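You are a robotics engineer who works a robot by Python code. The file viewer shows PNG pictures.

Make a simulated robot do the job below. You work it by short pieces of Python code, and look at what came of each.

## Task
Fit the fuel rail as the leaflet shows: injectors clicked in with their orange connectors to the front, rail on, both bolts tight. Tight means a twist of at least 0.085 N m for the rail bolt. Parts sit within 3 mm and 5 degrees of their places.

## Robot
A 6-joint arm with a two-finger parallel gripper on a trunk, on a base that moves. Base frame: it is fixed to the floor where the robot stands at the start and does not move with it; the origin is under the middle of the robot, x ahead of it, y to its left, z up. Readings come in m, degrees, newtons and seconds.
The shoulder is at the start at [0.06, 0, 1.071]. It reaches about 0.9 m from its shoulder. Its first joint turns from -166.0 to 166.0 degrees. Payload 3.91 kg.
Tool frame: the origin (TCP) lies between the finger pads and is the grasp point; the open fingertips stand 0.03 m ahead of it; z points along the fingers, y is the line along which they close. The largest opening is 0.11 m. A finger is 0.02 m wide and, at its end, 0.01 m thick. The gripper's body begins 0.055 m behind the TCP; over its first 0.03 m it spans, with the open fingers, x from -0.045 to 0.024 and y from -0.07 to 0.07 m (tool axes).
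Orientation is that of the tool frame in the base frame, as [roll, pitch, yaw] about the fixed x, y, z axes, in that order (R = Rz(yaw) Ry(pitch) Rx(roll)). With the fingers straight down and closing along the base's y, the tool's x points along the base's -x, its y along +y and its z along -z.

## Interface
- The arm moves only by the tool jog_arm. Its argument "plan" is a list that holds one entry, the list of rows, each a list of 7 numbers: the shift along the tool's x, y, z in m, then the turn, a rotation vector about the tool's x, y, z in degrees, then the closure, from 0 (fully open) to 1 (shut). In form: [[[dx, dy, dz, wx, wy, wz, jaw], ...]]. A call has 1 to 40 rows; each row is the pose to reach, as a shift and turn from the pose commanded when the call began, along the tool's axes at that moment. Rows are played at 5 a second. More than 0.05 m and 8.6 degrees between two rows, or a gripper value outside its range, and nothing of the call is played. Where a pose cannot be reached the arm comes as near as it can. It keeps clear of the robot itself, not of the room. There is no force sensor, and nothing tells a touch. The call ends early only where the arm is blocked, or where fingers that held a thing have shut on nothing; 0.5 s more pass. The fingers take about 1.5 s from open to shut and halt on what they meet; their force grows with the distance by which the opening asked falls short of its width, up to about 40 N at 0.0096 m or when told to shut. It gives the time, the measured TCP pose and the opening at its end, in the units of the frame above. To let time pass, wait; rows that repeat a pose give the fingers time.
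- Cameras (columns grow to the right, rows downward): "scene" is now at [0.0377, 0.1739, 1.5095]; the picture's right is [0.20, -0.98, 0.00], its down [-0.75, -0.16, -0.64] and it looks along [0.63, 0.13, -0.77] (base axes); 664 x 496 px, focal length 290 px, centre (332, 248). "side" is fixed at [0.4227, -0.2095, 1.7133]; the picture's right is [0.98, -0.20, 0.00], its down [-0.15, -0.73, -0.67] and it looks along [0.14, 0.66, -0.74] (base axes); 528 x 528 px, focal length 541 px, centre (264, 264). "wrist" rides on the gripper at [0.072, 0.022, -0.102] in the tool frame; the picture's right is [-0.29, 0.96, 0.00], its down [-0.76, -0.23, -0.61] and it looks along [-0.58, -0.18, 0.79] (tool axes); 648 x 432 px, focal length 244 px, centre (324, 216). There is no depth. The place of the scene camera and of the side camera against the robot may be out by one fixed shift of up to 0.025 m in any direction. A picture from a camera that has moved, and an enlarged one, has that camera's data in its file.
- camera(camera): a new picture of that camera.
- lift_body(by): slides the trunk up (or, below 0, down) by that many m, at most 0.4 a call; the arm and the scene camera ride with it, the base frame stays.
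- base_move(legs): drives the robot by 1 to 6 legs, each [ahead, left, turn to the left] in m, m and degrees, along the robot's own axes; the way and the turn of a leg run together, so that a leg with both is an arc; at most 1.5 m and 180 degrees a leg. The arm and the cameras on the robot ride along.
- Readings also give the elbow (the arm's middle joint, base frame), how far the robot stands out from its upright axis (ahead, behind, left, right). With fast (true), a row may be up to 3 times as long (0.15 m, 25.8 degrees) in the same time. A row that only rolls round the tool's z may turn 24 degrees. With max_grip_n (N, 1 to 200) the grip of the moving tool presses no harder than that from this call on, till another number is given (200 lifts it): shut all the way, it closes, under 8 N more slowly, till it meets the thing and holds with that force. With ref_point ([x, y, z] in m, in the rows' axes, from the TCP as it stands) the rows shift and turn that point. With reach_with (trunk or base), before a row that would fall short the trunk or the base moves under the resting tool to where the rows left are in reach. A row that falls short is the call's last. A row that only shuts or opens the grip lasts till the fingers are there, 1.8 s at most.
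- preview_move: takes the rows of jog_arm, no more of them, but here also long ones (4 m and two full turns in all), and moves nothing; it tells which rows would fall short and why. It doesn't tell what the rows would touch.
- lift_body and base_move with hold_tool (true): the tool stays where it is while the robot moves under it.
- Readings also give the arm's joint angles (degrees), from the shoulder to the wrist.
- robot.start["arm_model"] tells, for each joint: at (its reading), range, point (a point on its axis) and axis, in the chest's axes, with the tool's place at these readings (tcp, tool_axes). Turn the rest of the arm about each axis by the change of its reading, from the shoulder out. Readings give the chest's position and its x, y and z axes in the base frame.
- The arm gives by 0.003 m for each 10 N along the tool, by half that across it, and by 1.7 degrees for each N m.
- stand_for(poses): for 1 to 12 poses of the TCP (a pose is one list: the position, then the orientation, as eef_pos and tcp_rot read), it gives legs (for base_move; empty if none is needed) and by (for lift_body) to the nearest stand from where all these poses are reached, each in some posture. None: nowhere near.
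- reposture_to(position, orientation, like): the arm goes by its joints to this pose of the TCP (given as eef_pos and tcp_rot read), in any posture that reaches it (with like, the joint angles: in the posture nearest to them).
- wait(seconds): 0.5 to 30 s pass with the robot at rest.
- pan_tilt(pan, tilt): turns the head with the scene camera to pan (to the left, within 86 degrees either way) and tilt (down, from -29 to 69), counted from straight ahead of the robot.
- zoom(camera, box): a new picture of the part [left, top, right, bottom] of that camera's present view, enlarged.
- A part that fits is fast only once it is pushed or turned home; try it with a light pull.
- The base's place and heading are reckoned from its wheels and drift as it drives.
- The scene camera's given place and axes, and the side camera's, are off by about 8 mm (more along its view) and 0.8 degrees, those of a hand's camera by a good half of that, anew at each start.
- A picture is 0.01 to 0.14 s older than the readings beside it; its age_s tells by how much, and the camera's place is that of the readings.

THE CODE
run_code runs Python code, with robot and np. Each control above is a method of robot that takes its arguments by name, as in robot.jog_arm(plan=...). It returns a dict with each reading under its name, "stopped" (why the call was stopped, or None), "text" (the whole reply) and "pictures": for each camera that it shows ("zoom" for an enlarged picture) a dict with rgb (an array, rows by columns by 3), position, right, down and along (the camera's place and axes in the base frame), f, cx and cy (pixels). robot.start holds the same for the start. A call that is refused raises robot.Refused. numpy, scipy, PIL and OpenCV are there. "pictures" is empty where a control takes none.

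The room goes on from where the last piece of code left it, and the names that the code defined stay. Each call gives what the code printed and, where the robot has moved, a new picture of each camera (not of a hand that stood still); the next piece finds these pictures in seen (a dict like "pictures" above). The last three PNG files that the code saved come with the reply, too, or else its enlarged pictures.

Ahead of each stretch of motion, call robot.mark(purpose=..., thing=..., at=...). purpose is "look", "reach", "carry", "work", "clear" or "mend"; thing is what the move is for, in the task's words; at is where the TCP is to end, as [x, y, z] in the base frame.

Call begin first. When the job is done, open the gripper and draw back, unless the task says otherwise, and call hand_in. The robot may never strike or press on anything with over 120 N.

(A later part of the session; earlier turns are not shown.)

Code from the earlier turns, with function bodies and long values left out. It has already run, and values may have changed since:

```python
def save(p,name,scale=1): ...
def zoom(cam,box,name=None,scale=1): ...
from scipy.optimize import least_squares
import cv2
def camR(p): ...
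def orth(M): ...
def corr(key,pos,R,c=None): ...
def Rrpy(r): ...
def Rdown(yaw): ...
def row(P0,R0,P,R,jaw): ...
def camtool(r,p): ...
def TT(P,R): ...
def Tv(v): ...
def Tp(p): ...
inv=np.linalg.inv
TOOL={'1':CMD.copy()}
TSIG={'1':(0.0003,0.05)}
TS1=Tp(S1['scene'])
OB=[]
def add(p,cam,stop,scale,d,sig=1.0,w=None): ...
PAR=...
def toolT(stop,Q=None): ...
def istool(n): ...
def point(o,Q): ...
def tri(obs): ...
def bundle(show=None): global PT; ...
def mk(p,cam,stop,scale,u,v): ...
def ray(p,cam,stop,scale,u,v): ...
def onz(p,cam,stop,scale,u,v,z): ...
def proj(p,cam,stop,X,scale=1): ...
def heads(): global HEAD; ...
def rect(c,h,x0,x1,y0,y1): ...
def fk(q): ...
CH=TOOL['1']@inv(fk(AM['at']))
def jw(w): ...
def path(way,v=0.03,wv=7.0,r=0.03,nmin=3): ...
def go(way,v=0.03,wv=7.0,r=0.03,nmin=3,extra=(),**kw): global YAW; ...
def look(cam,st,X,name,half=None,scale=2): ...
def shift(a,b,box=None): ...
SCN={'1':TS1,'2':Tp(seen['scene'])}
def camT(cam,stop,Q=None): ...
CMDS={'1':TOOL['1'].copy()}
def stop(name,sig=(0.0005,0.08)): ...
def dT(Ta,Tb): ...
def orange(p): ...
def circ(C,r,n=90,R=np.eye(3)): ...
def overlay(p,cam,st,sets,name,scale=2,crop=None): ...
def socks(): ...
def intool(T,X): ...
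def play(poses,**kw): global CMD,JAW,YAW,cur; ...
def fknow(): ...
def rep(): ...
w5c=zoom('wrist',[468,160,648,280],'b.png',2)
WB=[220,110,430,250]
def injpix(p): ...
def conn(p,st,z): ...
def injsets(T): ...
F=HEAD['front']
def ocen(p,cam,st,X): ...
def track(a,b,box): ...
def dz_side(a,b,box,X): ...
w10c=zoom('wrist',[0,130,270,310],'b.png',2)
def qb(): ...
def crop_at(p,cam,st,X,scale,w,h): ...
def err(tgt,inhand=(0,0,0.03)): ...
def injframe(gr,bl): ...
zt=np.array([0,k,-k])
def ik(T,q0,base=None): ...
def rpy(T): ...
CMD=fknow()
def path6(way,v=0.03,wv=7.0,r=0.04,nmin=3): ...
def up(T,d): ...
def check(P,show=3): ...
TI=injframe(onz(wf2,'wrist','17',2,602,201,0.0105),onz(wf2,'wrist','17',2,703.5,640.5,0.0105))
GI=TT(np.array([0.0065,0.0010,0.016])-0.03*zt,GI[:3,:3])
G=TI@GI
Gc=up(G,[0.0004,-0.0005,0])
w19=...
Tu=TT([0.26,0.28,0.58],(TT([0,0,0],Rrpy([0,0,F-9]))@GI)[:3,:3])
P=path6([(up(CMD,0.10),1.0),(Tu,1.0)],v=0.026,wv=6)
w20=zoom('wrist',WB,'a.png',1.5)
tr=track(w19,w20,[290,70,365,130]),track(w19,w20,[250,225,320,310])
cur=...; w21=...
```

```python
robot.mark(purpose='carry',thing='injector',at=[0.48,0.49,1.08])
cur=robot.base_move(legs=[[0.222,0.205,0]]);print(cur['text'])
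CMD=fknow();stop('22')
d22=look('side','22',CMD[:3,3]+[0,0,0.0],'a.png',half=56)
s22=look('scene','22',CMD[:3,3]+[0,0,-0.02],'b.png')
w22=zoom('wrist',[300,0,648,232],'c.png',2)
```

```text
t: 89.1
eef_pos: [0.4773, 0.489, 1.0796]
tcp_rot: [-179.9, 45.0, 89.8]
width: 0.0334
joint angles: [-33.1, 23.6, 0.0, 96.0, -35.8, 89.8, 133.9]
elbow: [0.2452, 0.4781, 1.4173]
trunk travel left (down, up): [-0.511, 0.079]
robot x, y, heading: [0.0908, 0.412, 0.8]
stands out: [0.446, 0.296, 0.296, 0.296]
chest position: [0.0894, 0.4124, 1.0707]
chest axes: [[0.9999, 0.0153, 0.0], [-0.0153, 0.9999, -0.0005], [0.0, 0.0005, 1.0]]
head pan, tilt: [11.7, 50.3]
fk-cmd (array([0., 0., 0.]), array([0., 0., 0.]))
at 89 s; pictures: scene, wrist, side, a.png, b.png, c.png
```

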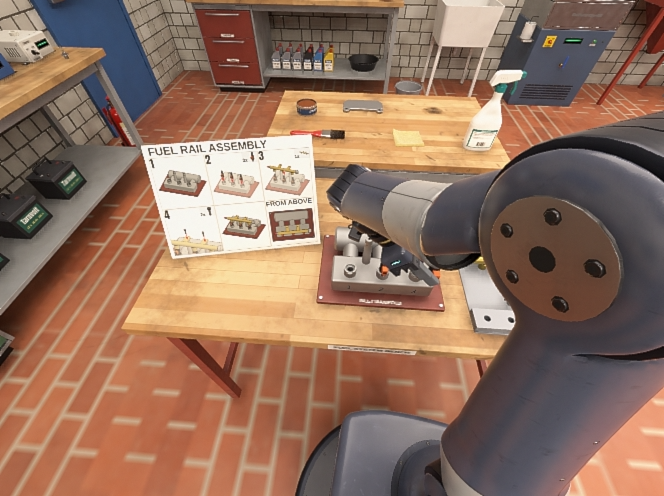

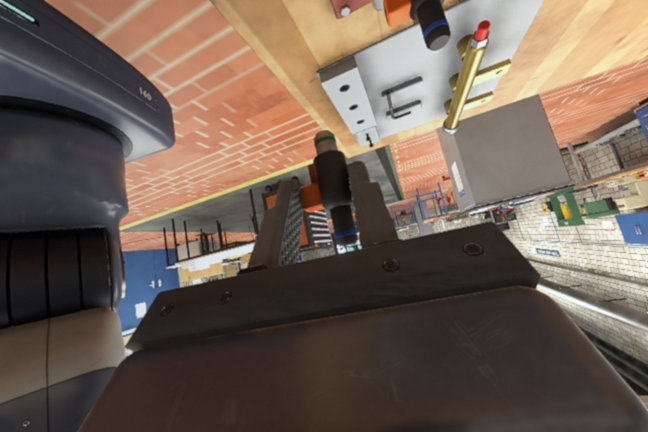

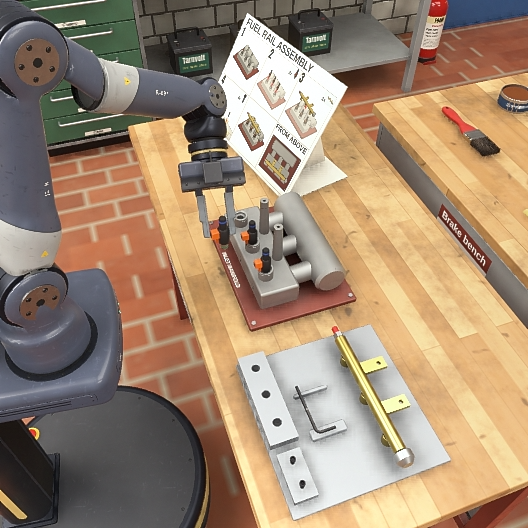

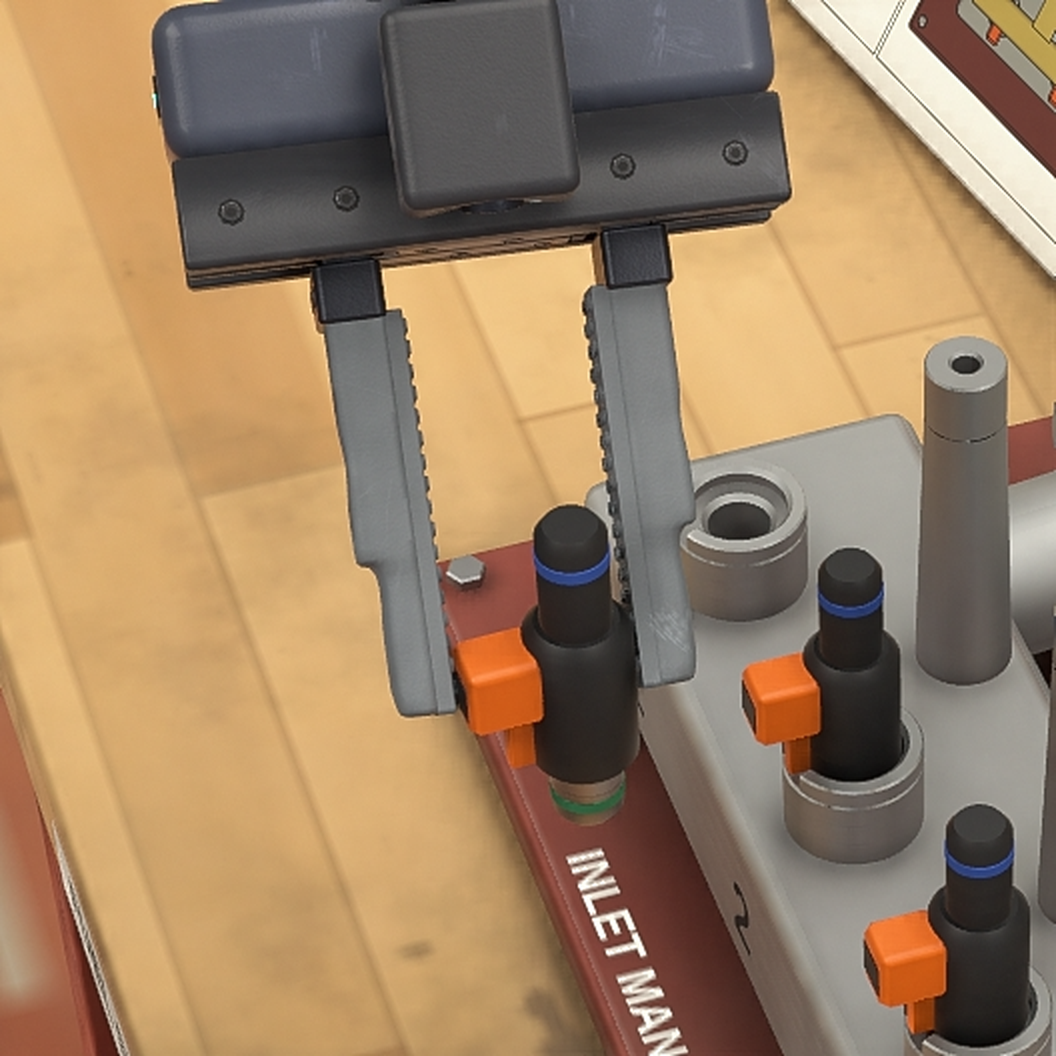

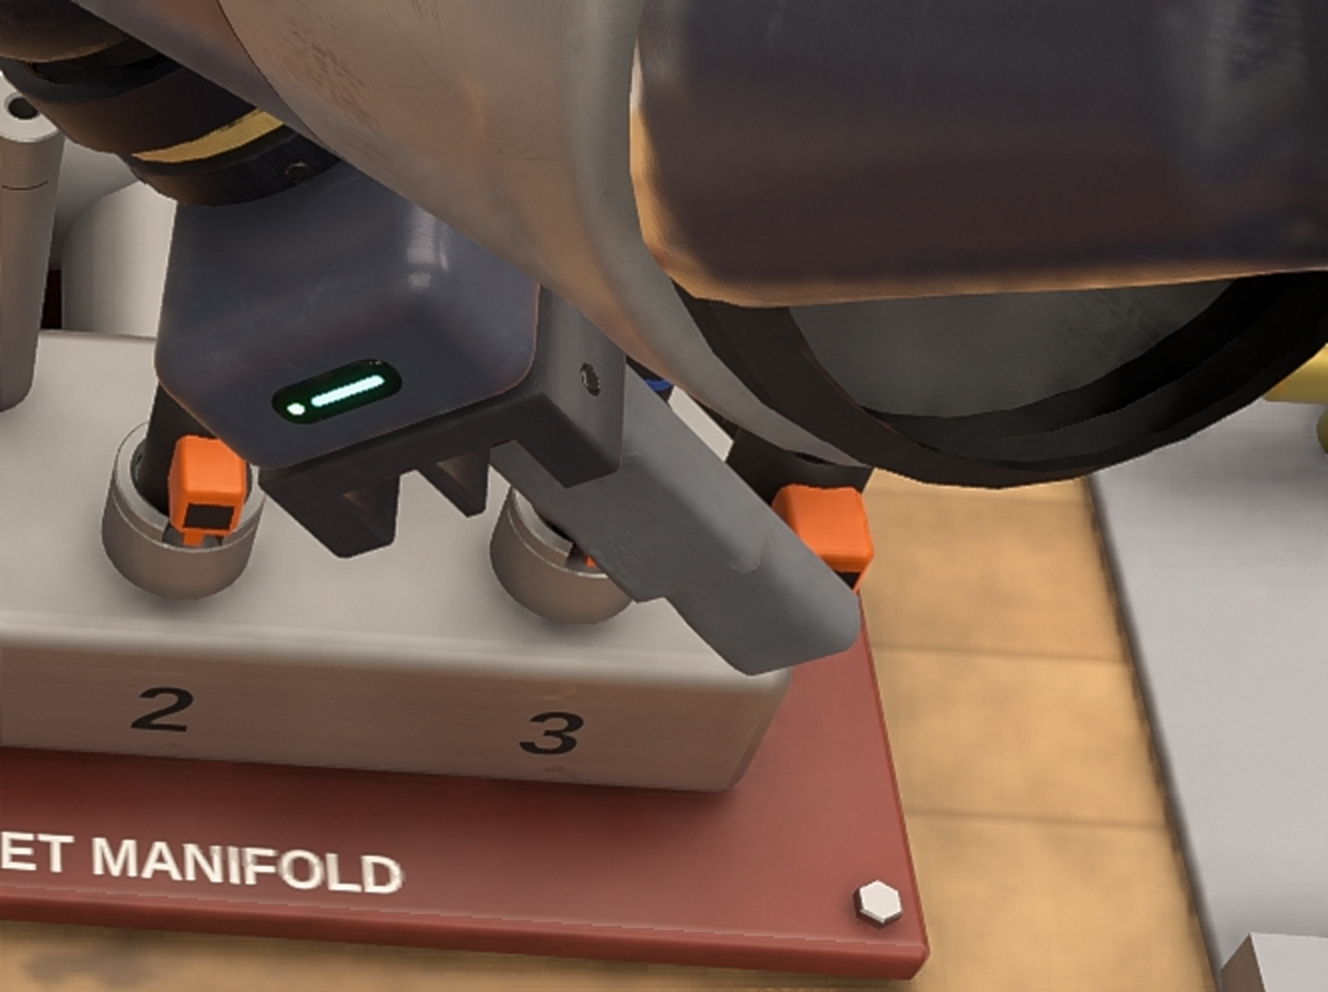

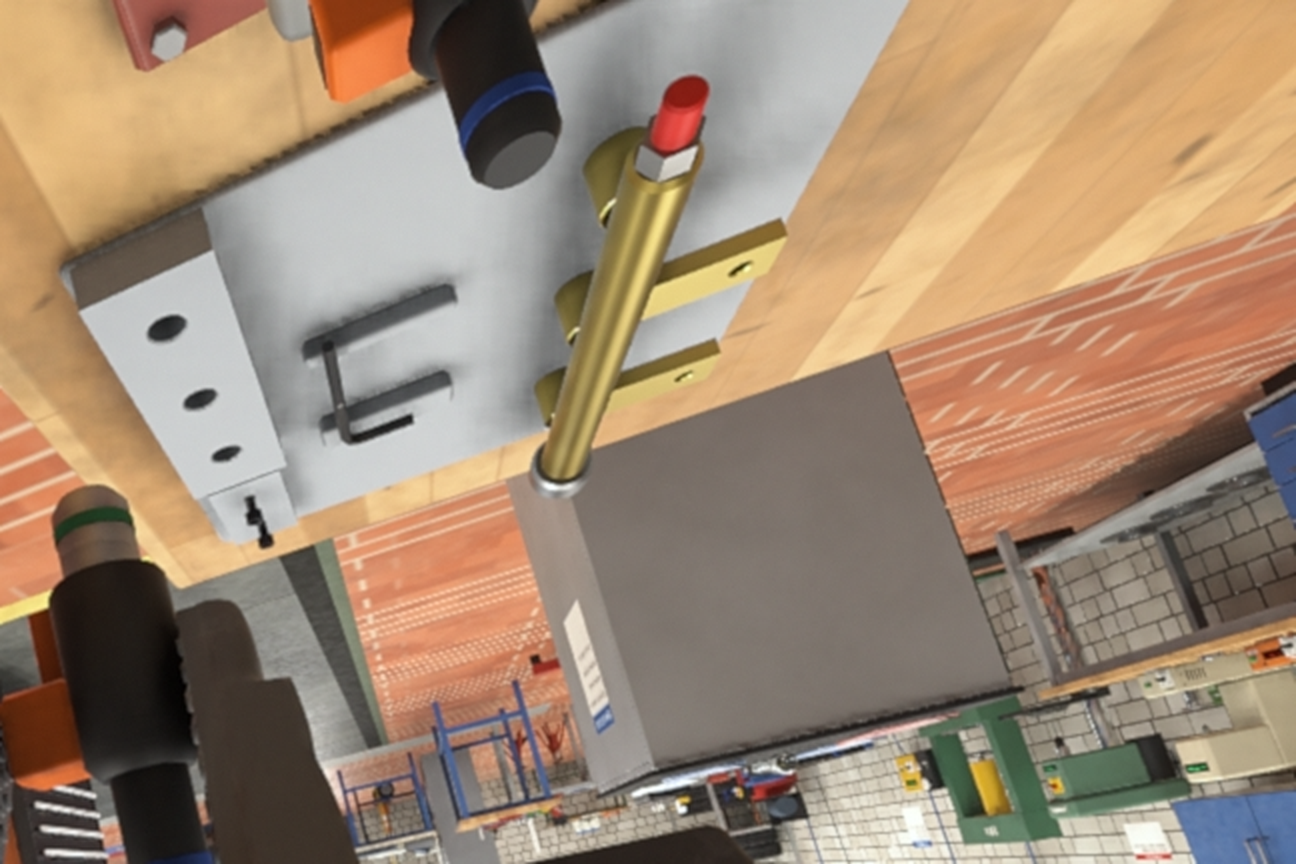

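```python
s22b=look('scene','22',PT['hFL'],None)
def bright(p,uv,r=14):
    g=cv2.cvtColor(np.asarray(p['rgb']).astype(np.uint8),cv2.COLOR_RGB2GRAY);f=np.asarray(p['rgb']).astype(float)
    m=((f[...,2]>175)&(f[...,2]>0.85*f[...,0])).astype(np.uint8);n,l,S,c=cv2.connectedComponentsWithStats(m)
    i=min([i for i in range(1,n) if S[i,4]>60],key=lambda i:np.linalg.norm(c[i]-uv));return c[i]+.5
u=bright(s22b,proj(s22b,'scene','22',PT['hFL']));print(u,proj(s22b,'scene','22',PT['hFL']))
obs=[(s22,2,879,902,PT['hFR']),(s22,2,1252,934,PT['iBL']),(s22,2,20,107,PT['p1']),(s22b,1,*u,PT['hFL'])]
RAW22=SCN['22'].copy()
def res(x):
    SCN['22']=Tv([x[0],x[1],0,0,0,x[2]])@RAW22
    return np.concatenate([proj(p,'scene','22',X,2)-np.array([u,v])*2/sc for p,sc,u,v,X in obs])
r=least_squares(res,[0,0,0],x_scale=0.001);print(r.x,res(r.x))
WREG=Tv([r.x[0],r.x[1],0,0,0,r.x[2]])
def scn(): return WREG@Tp(robot.camera(camera='scene')['pictures']['scene'])
def fknow(): return scn()@inv(TS1)@CH@fk(cur['joint angles'])
def stop(name,sig=(0.0005,0.08)):
    SCN[name]=scn();TOOL[name]=SCN[name]@inv(TS1)@CH@fk(cur['joint angles']);TSIG[name]=sig;CMDS[name]=CMD.copy();PAR.pop('d'+name,None)
def point(o,Q):
    n=o['n']
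    if n[0]=='f':
        a,b,c=Q['pad']; x=np.array([a*(1 if n[1]=='+' else -1),(o['w']/2+b)*(1 if n[2]=='+' else -1),c,1])
    elif n[0]=='g':
        gx,y1,y2,gz=Q['scr'];i=int(n[1])-1; x=np.array([gx if i<4 else -gx,[y1,y2,-y2,-y1][i%4],gz,1])
    else: return Q['P'+n]
    return (toolT(o['stop'],Q)@x)[:3]
def fit(st):
    obs=[o for o in OB if o['stop']==st and (istool(o['n'])!=(o['cam']=='wrist')) and (istool(o['n']) or 'P'+o['n'] in PAR)]
    def res(x):
        PAR['d'+st]=x;r=[]
        for o in obs:
            T=camT(o['cam'],st);q=T[:3,:3].T@(point(o,PAR)-T[:3,3]);r+=[(q[0]/q[2]-o['x'])/o['s'],(q[1]/q[2]-o['y'])/o['s']]
        return np.r_[r,x[:3]/TSIG[st][0],x[3:]/np.radians(TSIG[st][1])]
    r=least_squares(res,np.zeros(6),x_scale=0.001);print('res',np.round(res(r.x),1));print('tool-fk',dT(toolT(st),TOOL[st]),'tool-cmd',dT(toolT(st),CMDS[st]))
    return toolT(st)
CMD=fknow();stop('22')
add(w22,'wrist','22',2,dict(hFR=(168,42),iFL=(79,311),iBL=(214,249),oA=(167,328),t1=(741,269),t2=(685,376)))
add(d22,'side','22',2,dict(g5=(735,153),g6=(623,166),g7=(346,198),g8=(232,212)),1.5)
T22=fit('22');CMD=T22.copy()
IO=[(d22,'side',2,570,526,[0,0,.0574]),(w21,'wrist',1.5,591.5,625,[0,0,.0574]),(w21,'wrist',1.5,583,570.5,[0,0,.05]),(w21,'wrist',1.5,487,150,[0,0,-.011]),(d22,'side',2,588.5,784,[0,0,-.011]),(d22,'side',2,459,689,[.0232,0,.0234])]
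H0=inv(GI)@TT([0,0,0],Rrpy([0,0,9]))
def res(x):
    T=T22@H0@Tv(x);return np.concatenate([proj(p,cam,'22',(T@np.append(X,1))[:3],sc)-[u,v] for p,cam,sc,u,v,X in IO])
r=least_squares(res,np.zeros(6),x_scale=0.001);print(r.x[:3]*1000,np.degrees(r.x[3:]),np.round(r.fun,1))
HI=H0@Tv(r.x)
def seg(a,b,n=8): return np.linspace(a,b,n)
def injsets(T):
    f=lambda X:X@T[:3,:3].T+T[:3,3]
    rc=[[.0232,-.0045,.0199],[.0232,.0045,.0199],[.0232,.0045,.0269],[.0232,-.0045,.0269]]
    return [f(circ([0,0,0.0574],0.0052,30)),f(circ([0,0,0.05],0.007,30)),f(circ([0,0,0],0.0105,40)),f(np.vstack([seg(rc[i],rc[i-1],5) for i in range(4)]+[seg([.009,y,.0302],[.0215,y,.0302]) for y in(-.0055,.0055)])),f(circ([0,0,-0.011],0.007,30))]
SEAT={n:TT(PT[n]-[0,0,0.0042],Rrpy([0,0,F])) for n in('s1','s2','s3')}
both=[np.vstack(t) for t in zip(injsets(T22@HI),injsets(SEAT['s2']))]
d22b=look('side','22',(T22@HI)[:3,3]+[0.025,0,0.02],None)
overlay(d22b,'side','22',both,'a.png',4,(500,600,1700,1600));overlay(w19,'wrist','22',injsets(T22@HI),'b.png',2);overlay(s22,'scene','22',both,'c.png',3,(100,500,1500,1100))
print('leaflet',onz(seen['scene'],'scene','22',1,320,243,0.86),onz(seen['scene'],'scene','22',1,171,260,0.86))
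```

```text
[328.2659 247.7381] [330.4788 248.559 ]
[-0.0006 -0.0008 -0.0009] [ 0.7365 -0.4987 -2.3693 -0.0076  2.7463  0.347  -1.2433  0.552 ]
res [ 1.1  0.8 -0.9 -0.7 -1.4 -0.2 -0.6  1.2  0.9 -0.5  0.1  0.2  0.3 -0.1 -0.2 -0.  -0.   0.1 -0.7 -0.3 -0.7 -0.2  0.2  0.7 -0.4 -0.3]
tool-fk (array([-0.08, -0.32,  0.2 ]), array([-0.03,  0.06, -0.02])) tool-cmd (array([-0.08, -0.32,  0.2 ]), array([-0.03,  0.06, -0.02]))
[-0.4414 -0.9533 -0.1541] [-0.3788  0.2914  0.317 ] [-0.7 -0.1  2.4  1.6 -1.3  1.3  0.3 -2.6 -0.7  2.  -0.2  0.1]
leaflet [0.6652 0.7464 0.86  ] [0.5098 1.1423 0.86  ]
at 89 s; pictures: a.png, b.png, c.png
```

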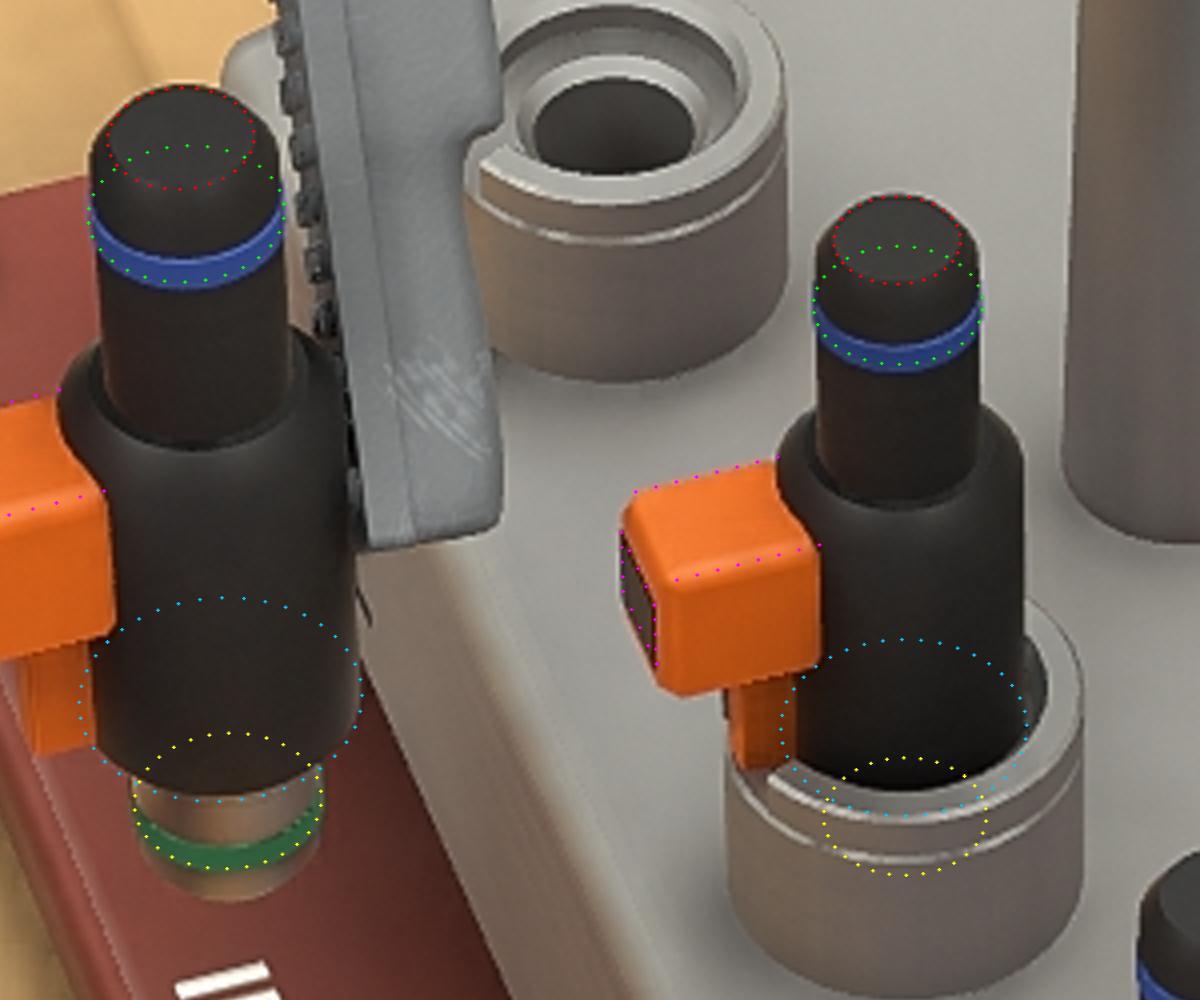

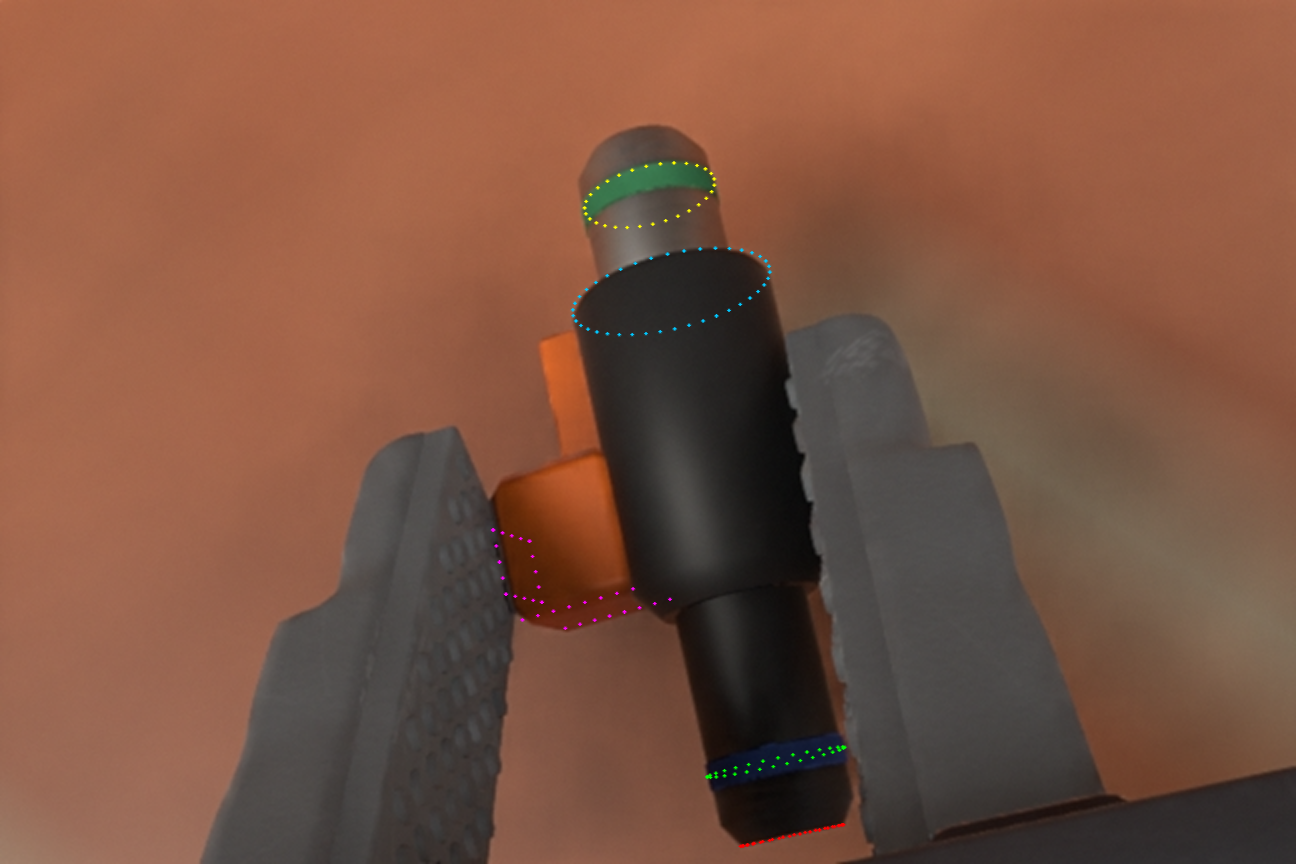

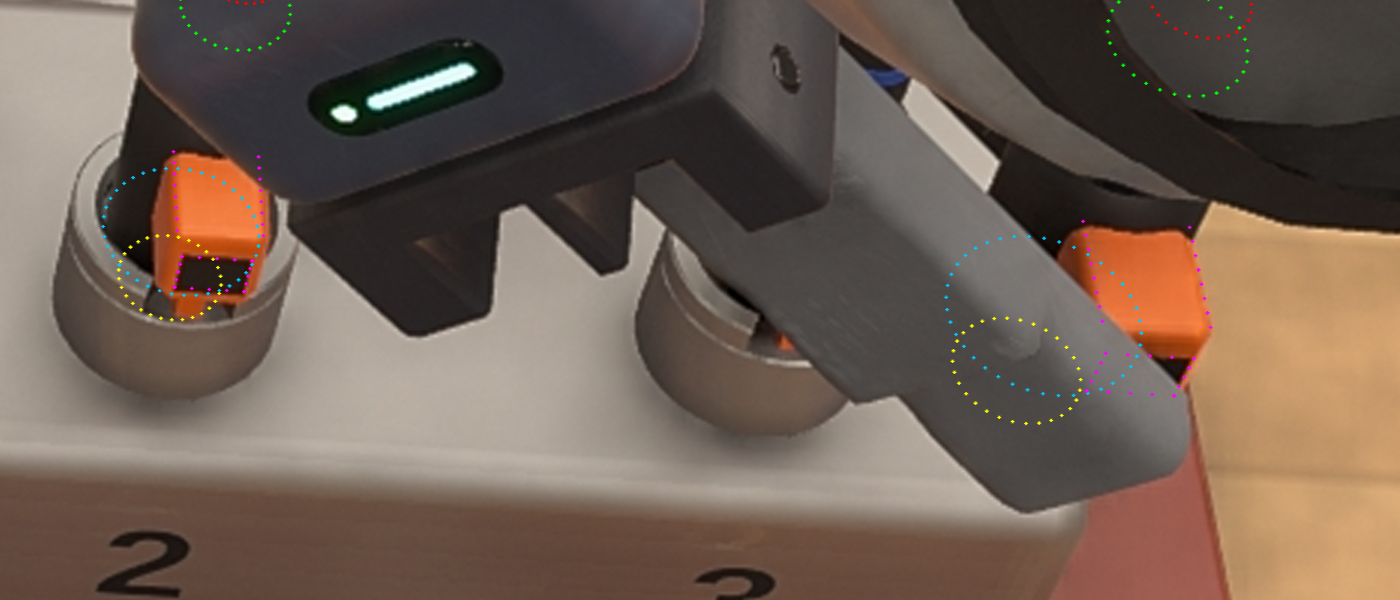

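```python
GS=SEAT['s1']@inv(HI);print(GS)
robot.mark(purpose='carry',thing='injector',at=[float(v) for v in GS[:3,3]])
play(path6([(up(GS,0.09),1.0),(up(GS,0.025),1.0)],v=0.02,r=0.03))
stop('23');T=toolT('23')@HI;print(dT(T,SEAT['s1']))
Ti=SEAT['s1'].copy();Ti[2,3]=T[2,3]
d23=look('side','23',PT['s1']+[0,0,0.05],None);w23=zoom('wrist',[200,70,470,250])
sk=[circ(PT['s1'],0.0145,40)]
overlay(d23,'side','23',injsets(Ti)+sk,'a.png',4,crop_at(d23,'side','23',Ti[:3,3]+[0,0,0.02],4,800,1000));overlay(w23,'wrist','23',injsets(Ti)+sk,'b.png',2)
```

```text
[[ 0.007   0.9999 -0.0127  0.5306]
 [ 0.7019 -0.014  -0.7122  0.6548]
 [-0.7123 -0.004  -0.7019  0.9755]
 [ 0.      0.      0.      1.    ]]
t 92.6 cmd [0.5306 0.6548 1.0005] fk-cmd [ 0.76 -0.14  0.95] [ 0.1  -0.01  0.02] w 0.0334 q [-44.3, 50.3, 0.0, 67.0, -29.8, 97.6, 141.3]
(array([ 0.77, -0.07, 25.92]), array([ 0.1 , -0.01,  0.02]))
at 93 s; pictures: scene, wrist, side, a.png, b.png
```

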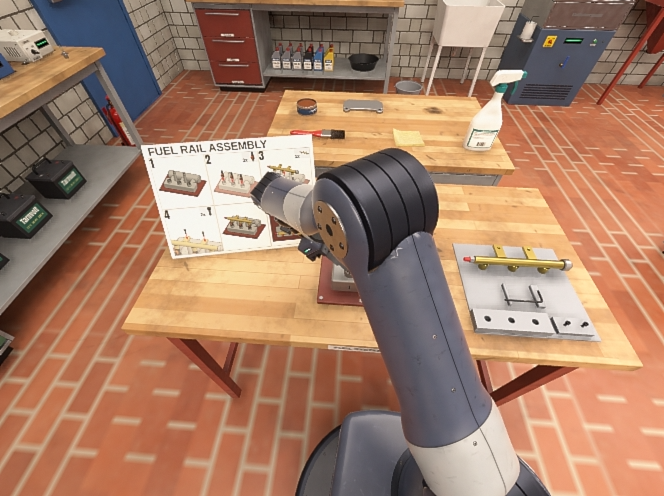

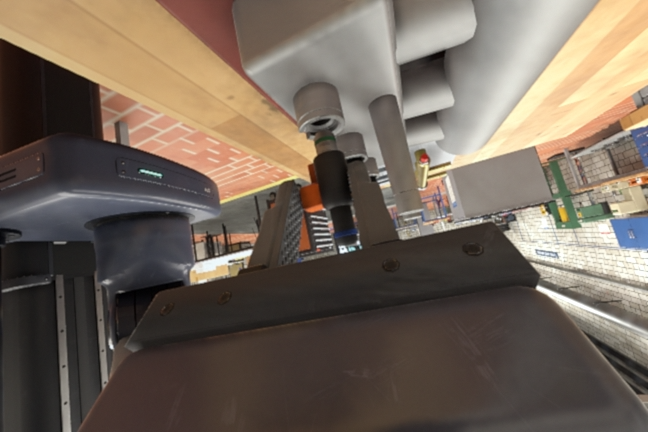

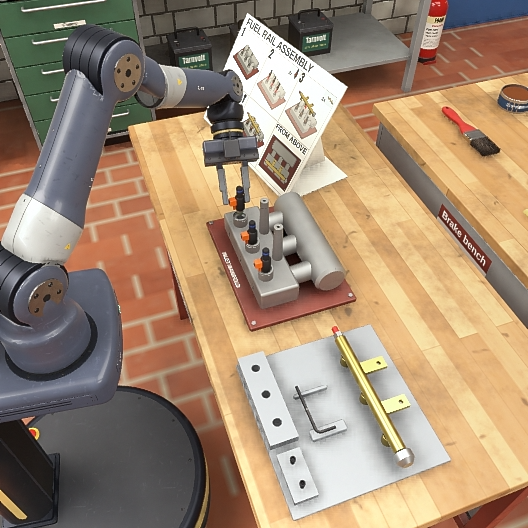

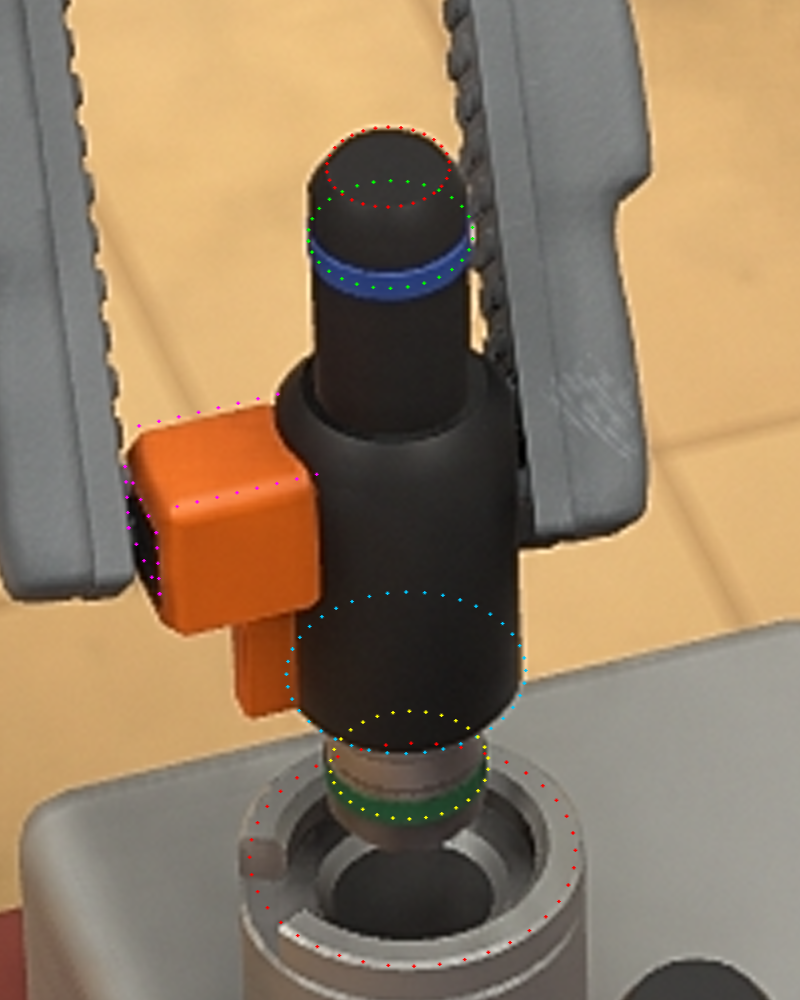

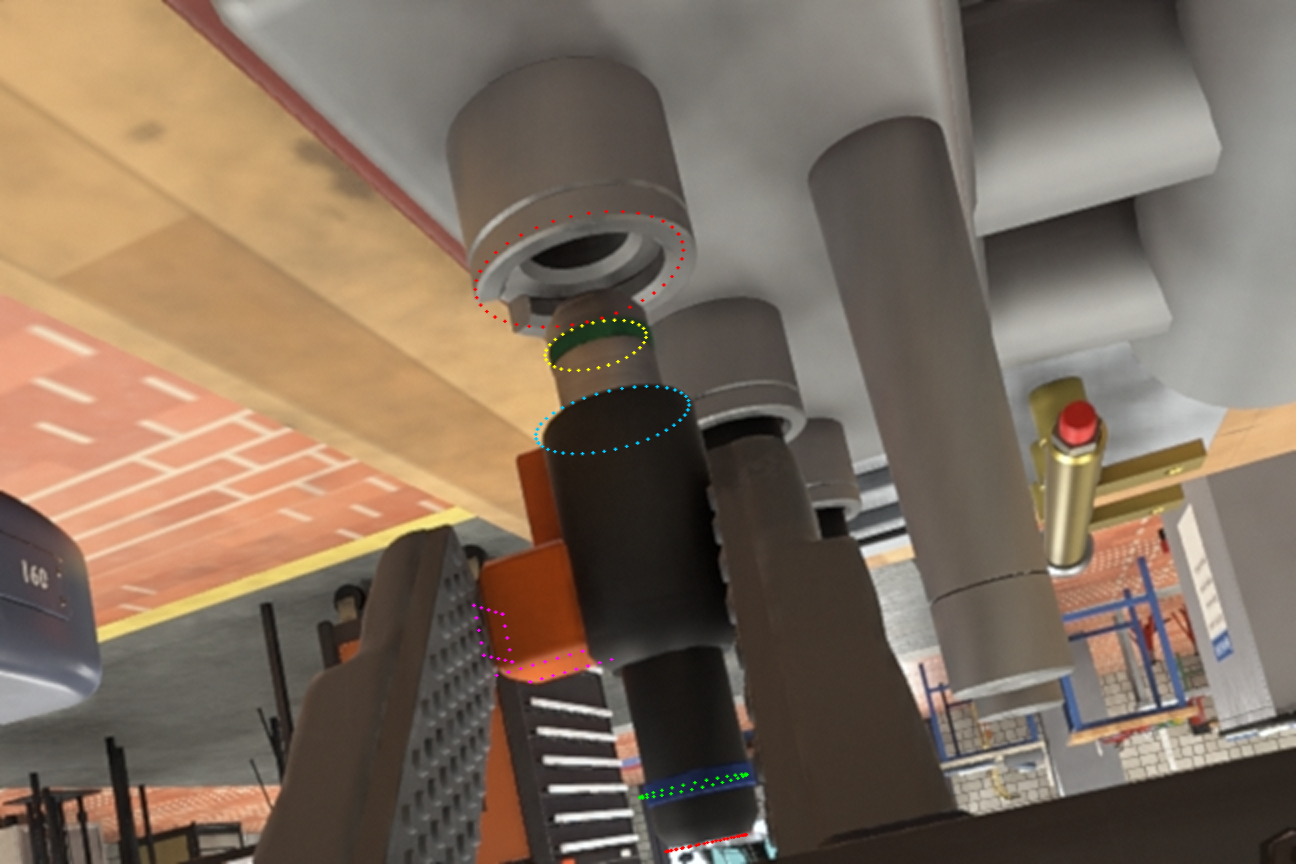

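```python
HI=HI@TT([0,0,0],Rrpy([0,0,0.8]));GS=up(SEAT['s1']@inv(HI),[0,-0.0003,0])
robot.mark(purpose='work',thing='injector',at=[float(v) for v in GS[:3,3]])
play(path6([(up(GS,-0.002),1.0)],v=0.005))
def seatview(st):
    stop(st);print(dT(toolT(st)@HI,SEAT['s1']))
    d=look('side',st,PT['s1']+[0,0,0.05],None);w=zoom('wrist',[200,70,470,250])
    overlay(d,'side',st,injsets(SEAT['s1']),'a.png',4,crop_at(d,'side',st,SEAT['s1'][:3,3]+[0,0,0.02],4,800,900));overlay(w,'wrist',st,injsets(toolT(st)@HI),'b.png',1.5);return d,w
d24,w24=seatview('24')
```

```text
t 94.5 cmd [0.5309 0.6546 0.9735] fk-cmd [0.35 0.39 2.74] [-0.03 -0.05 -0.06] w 0.0335 q [-44.2, 52.9, 0.0, 67.2, -29.3, 95.6, 143.3]
(array([0.36, 0.06, 0.75]), array([-0.03, -0.05, -0.06]))
at 95 s; pictures: scene, wrist, side, a.png, b.png
```

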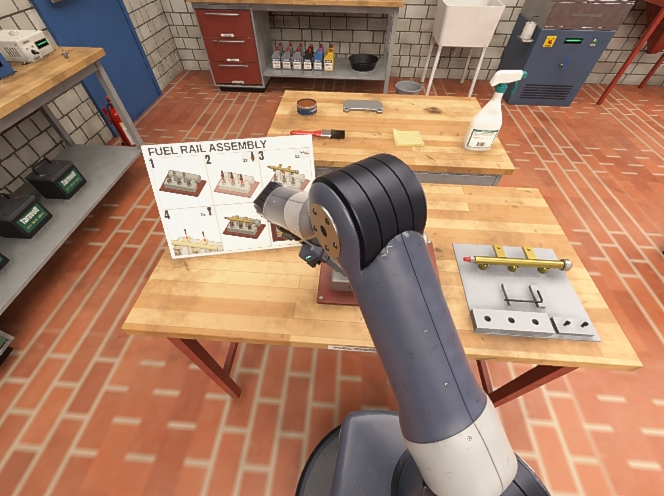

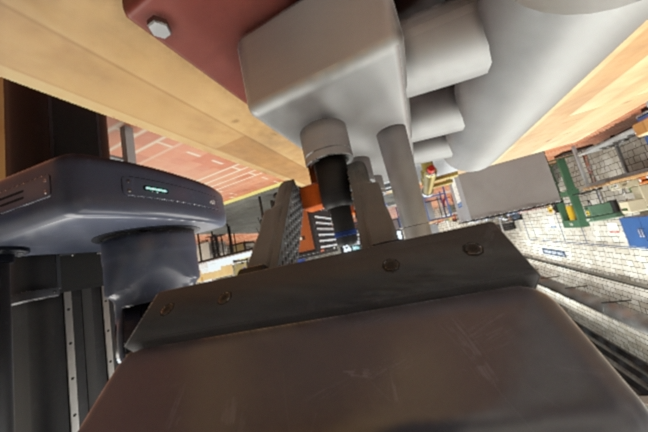

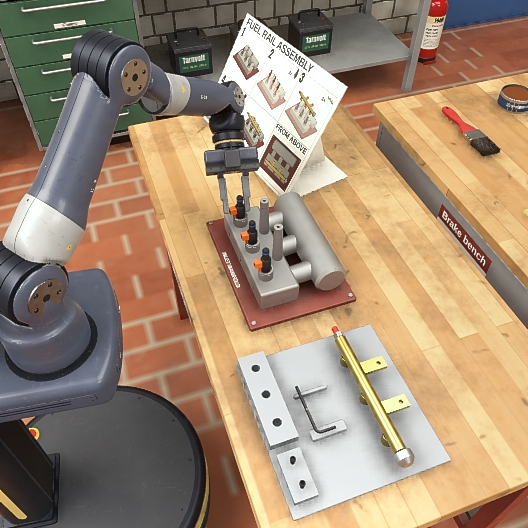

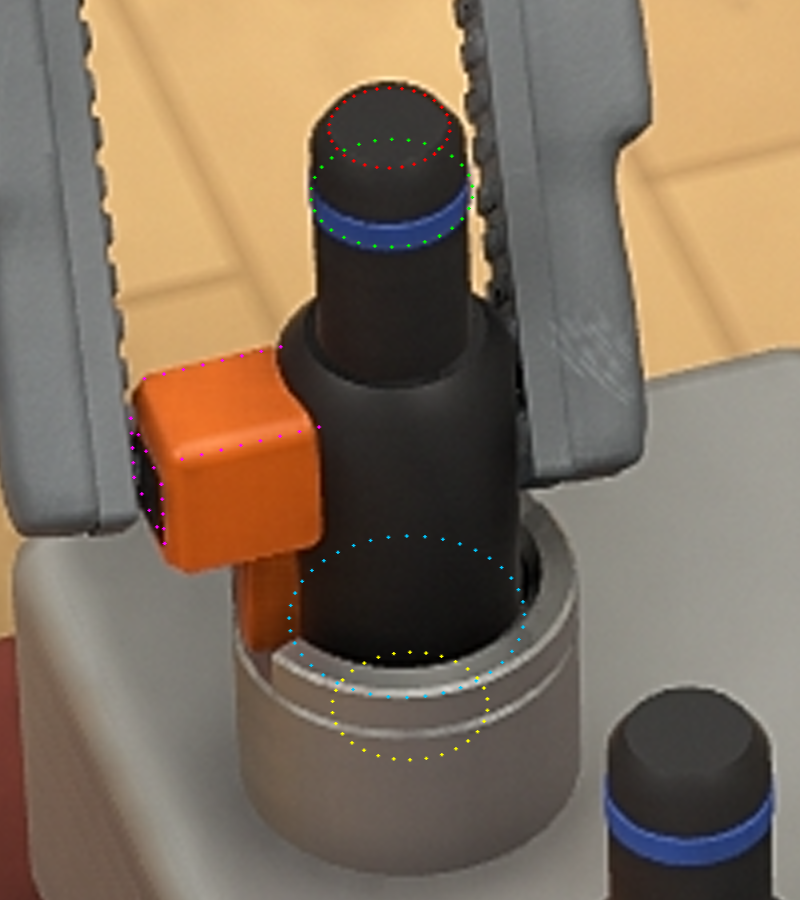

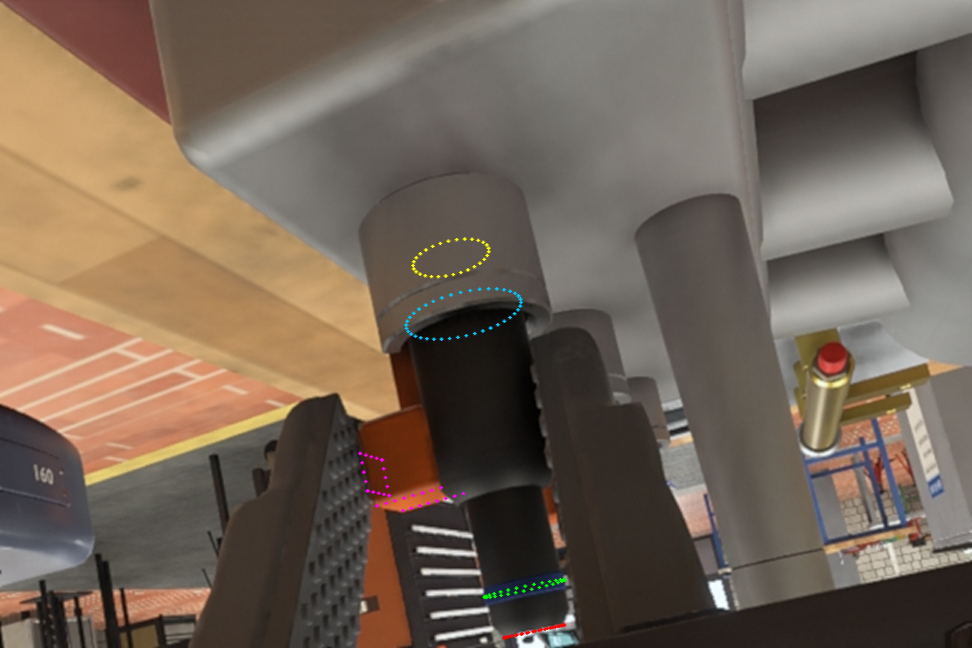

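```python
HI=HI@TT([0,0,0],Rrpy([0,0,0.6]));GS=up(SEAT['s1']@inv(HI),[0,-0.0003,0])
play(path6([(up(GS,-0.006),1.0)]))
d25,w25=seatview('25')
u=proj(d25,'side','25',PT['s1']+[0,0,0.048]).astype(int);TB=[u[0]-20,u[1]-25,u[0]+20,u[1]+25]
print(dz_side(d24,d25,TB,PT['s1']))
play(path6([(up(GS,0.003),1.0)]))
d26,w26=seatview('26');print(dz_side(d25,d26,TB,PT['s1']))
```

```text
t 95.3 cmd [0.5311 0.6547 0.9695] fk-cmd [0.11 0.25 6.12] [-0.55  0.06  0.26] w 0.0336 q [-44.2, 53.4, 0.0, 66.7, -29.4, 96.2, 143.4]
(array([ 0.17, -0.38,  0.31]), array([-0.55,  0.06,  0.26]))
(-0.02, -0.05, 0.99)
t 96.1 cmd [0.5311 0.6547 0.9785] fk-cmd [ 0.25 -0.27 -2.26] [0.04 0.1  0.04] w 0.0335 q [-44.0, 52.8, 0.0, 67.2, -29.0, 95.8, 143.4]
(array([ 0.19, -0.53,  0.71]), array([0.04, 0.1 , 0.04]))
(-0.02, 0.03, 0.99)
at 96 s; pictures: scene, wrist, side, a.png, b.png
```

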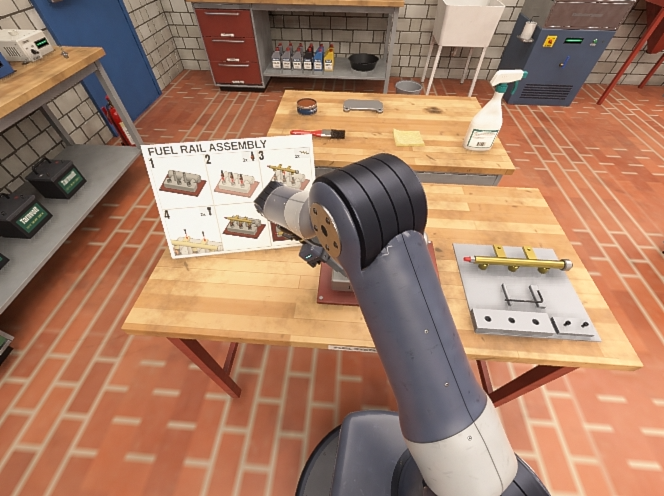

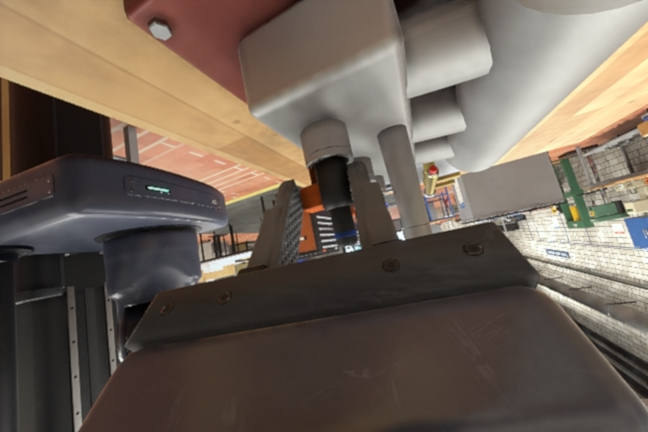

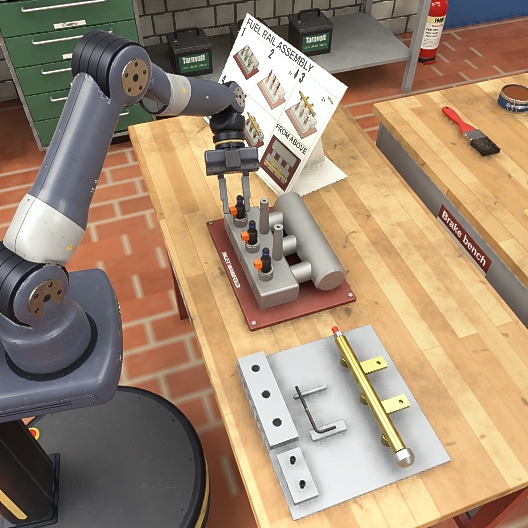

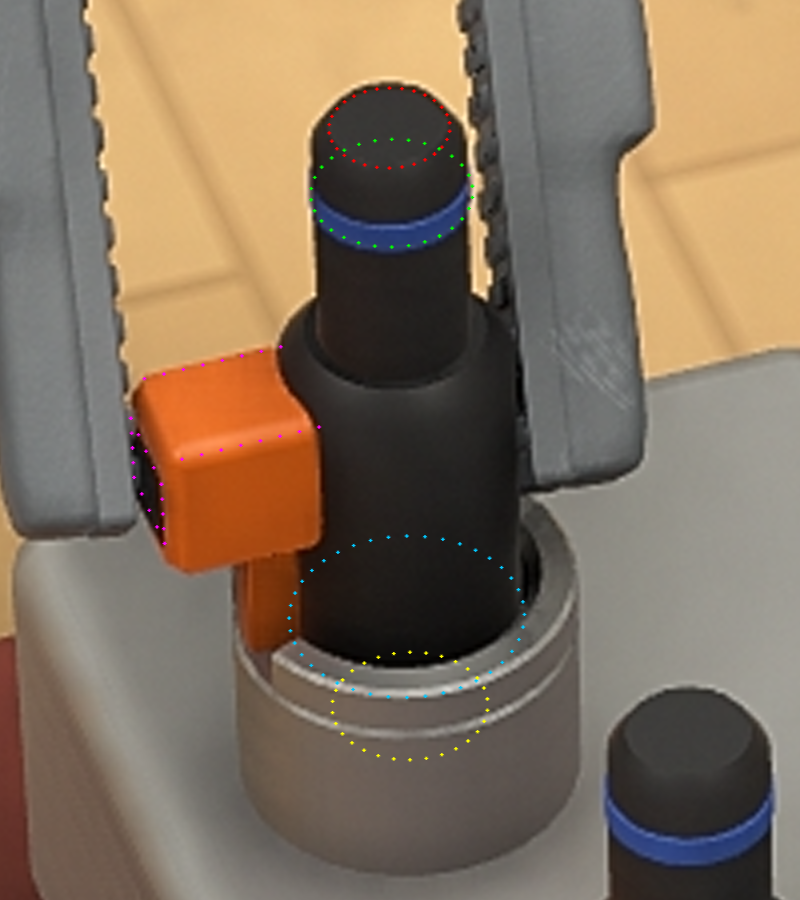

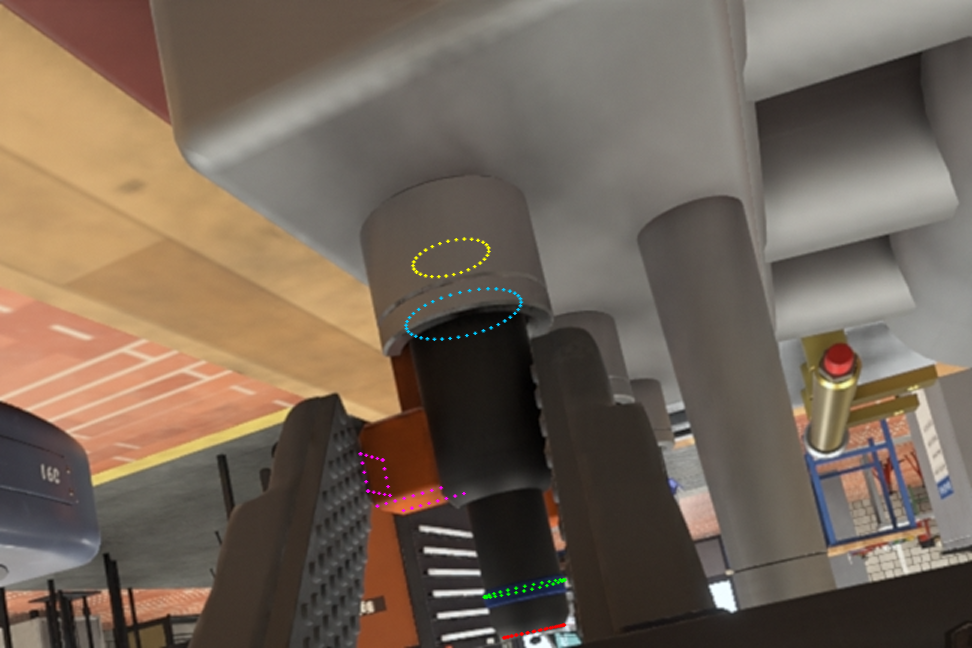

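```python
ex=np.array([np.cos(np.radians(F)),np.sin(np.radians(F)),0])
print('post offset',((PT['p1']+PT['p2'])/2-PT['s2'])@Rrpy([0,0,F]),np.linalg.norm(PT['p1']-PT['p2']),np.linalg.norm(PT['t1']-PT['t2']))
d=PT['t1']-PT['t2'];hr=np.degrees(np.arctan2(d[1],d[0]))+90;d=PT['p1']-PT['p2'];print(hr,np.degrees(np.arctan2(d[1],d[0]))+90,F,PT['t1'],PT['trBL'])
# rail frame: origin on middle cup's axis at the height of the tabs' top, x to the front
TR=TT((PT['t1']+PT['t2'])/2,Rrpy([0,0,hr]))@Tv([0.050,0,0,0,0,0])
Rx=Rrpy([90,0,0])
def railsets(T,zt=-0.004,rt=0.0105,rc=0.0105,zb=-0.041,th=0.008):
    f=lambda X:X@T[:3,:3].T+T[:3,3]
    tabs=[seg([-.061,y+s*.011,z],[-.012,y+s*.011,z],10) for y in(-.04,.04) for s in(-1,1) for z in(0,-th)]
    return [f(np.vstack([circ([-0.05,y,0],0.0042,16) for y in(-.04,.04)])),f(np.vstack([circ([0,y,zb],rc,36) for y in(-.08,0,.08)])),f(np.vstack([circ([0,y,zt],rt,36,Rx) for y in(-.11,-0.06,0.02,0.06,.115)])),f(np.vstack(tabs))]
overlay(w5c,'wrist','5',railsets(TR),'a.png');overlay(w10c,'wrist','10',railsets(TR),'b.png')
sr=look('scene','26',TR[:3,3],None,half=64);overlay(sr,'scene','26',railsets(TR),'c.png',2,(0,250,1328,750))
```

```text
post offset [-0.0399 -0.      0.0642] 0.08000847422137995 0.0798942310352586
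188.44606411474854 188.61946157685455 188.51677920505858 [0.7208 0.2539 0.9049] [0.7473 0.3626 0.8643]
at 96 s; pictures: a.png, b.png, c.png
```

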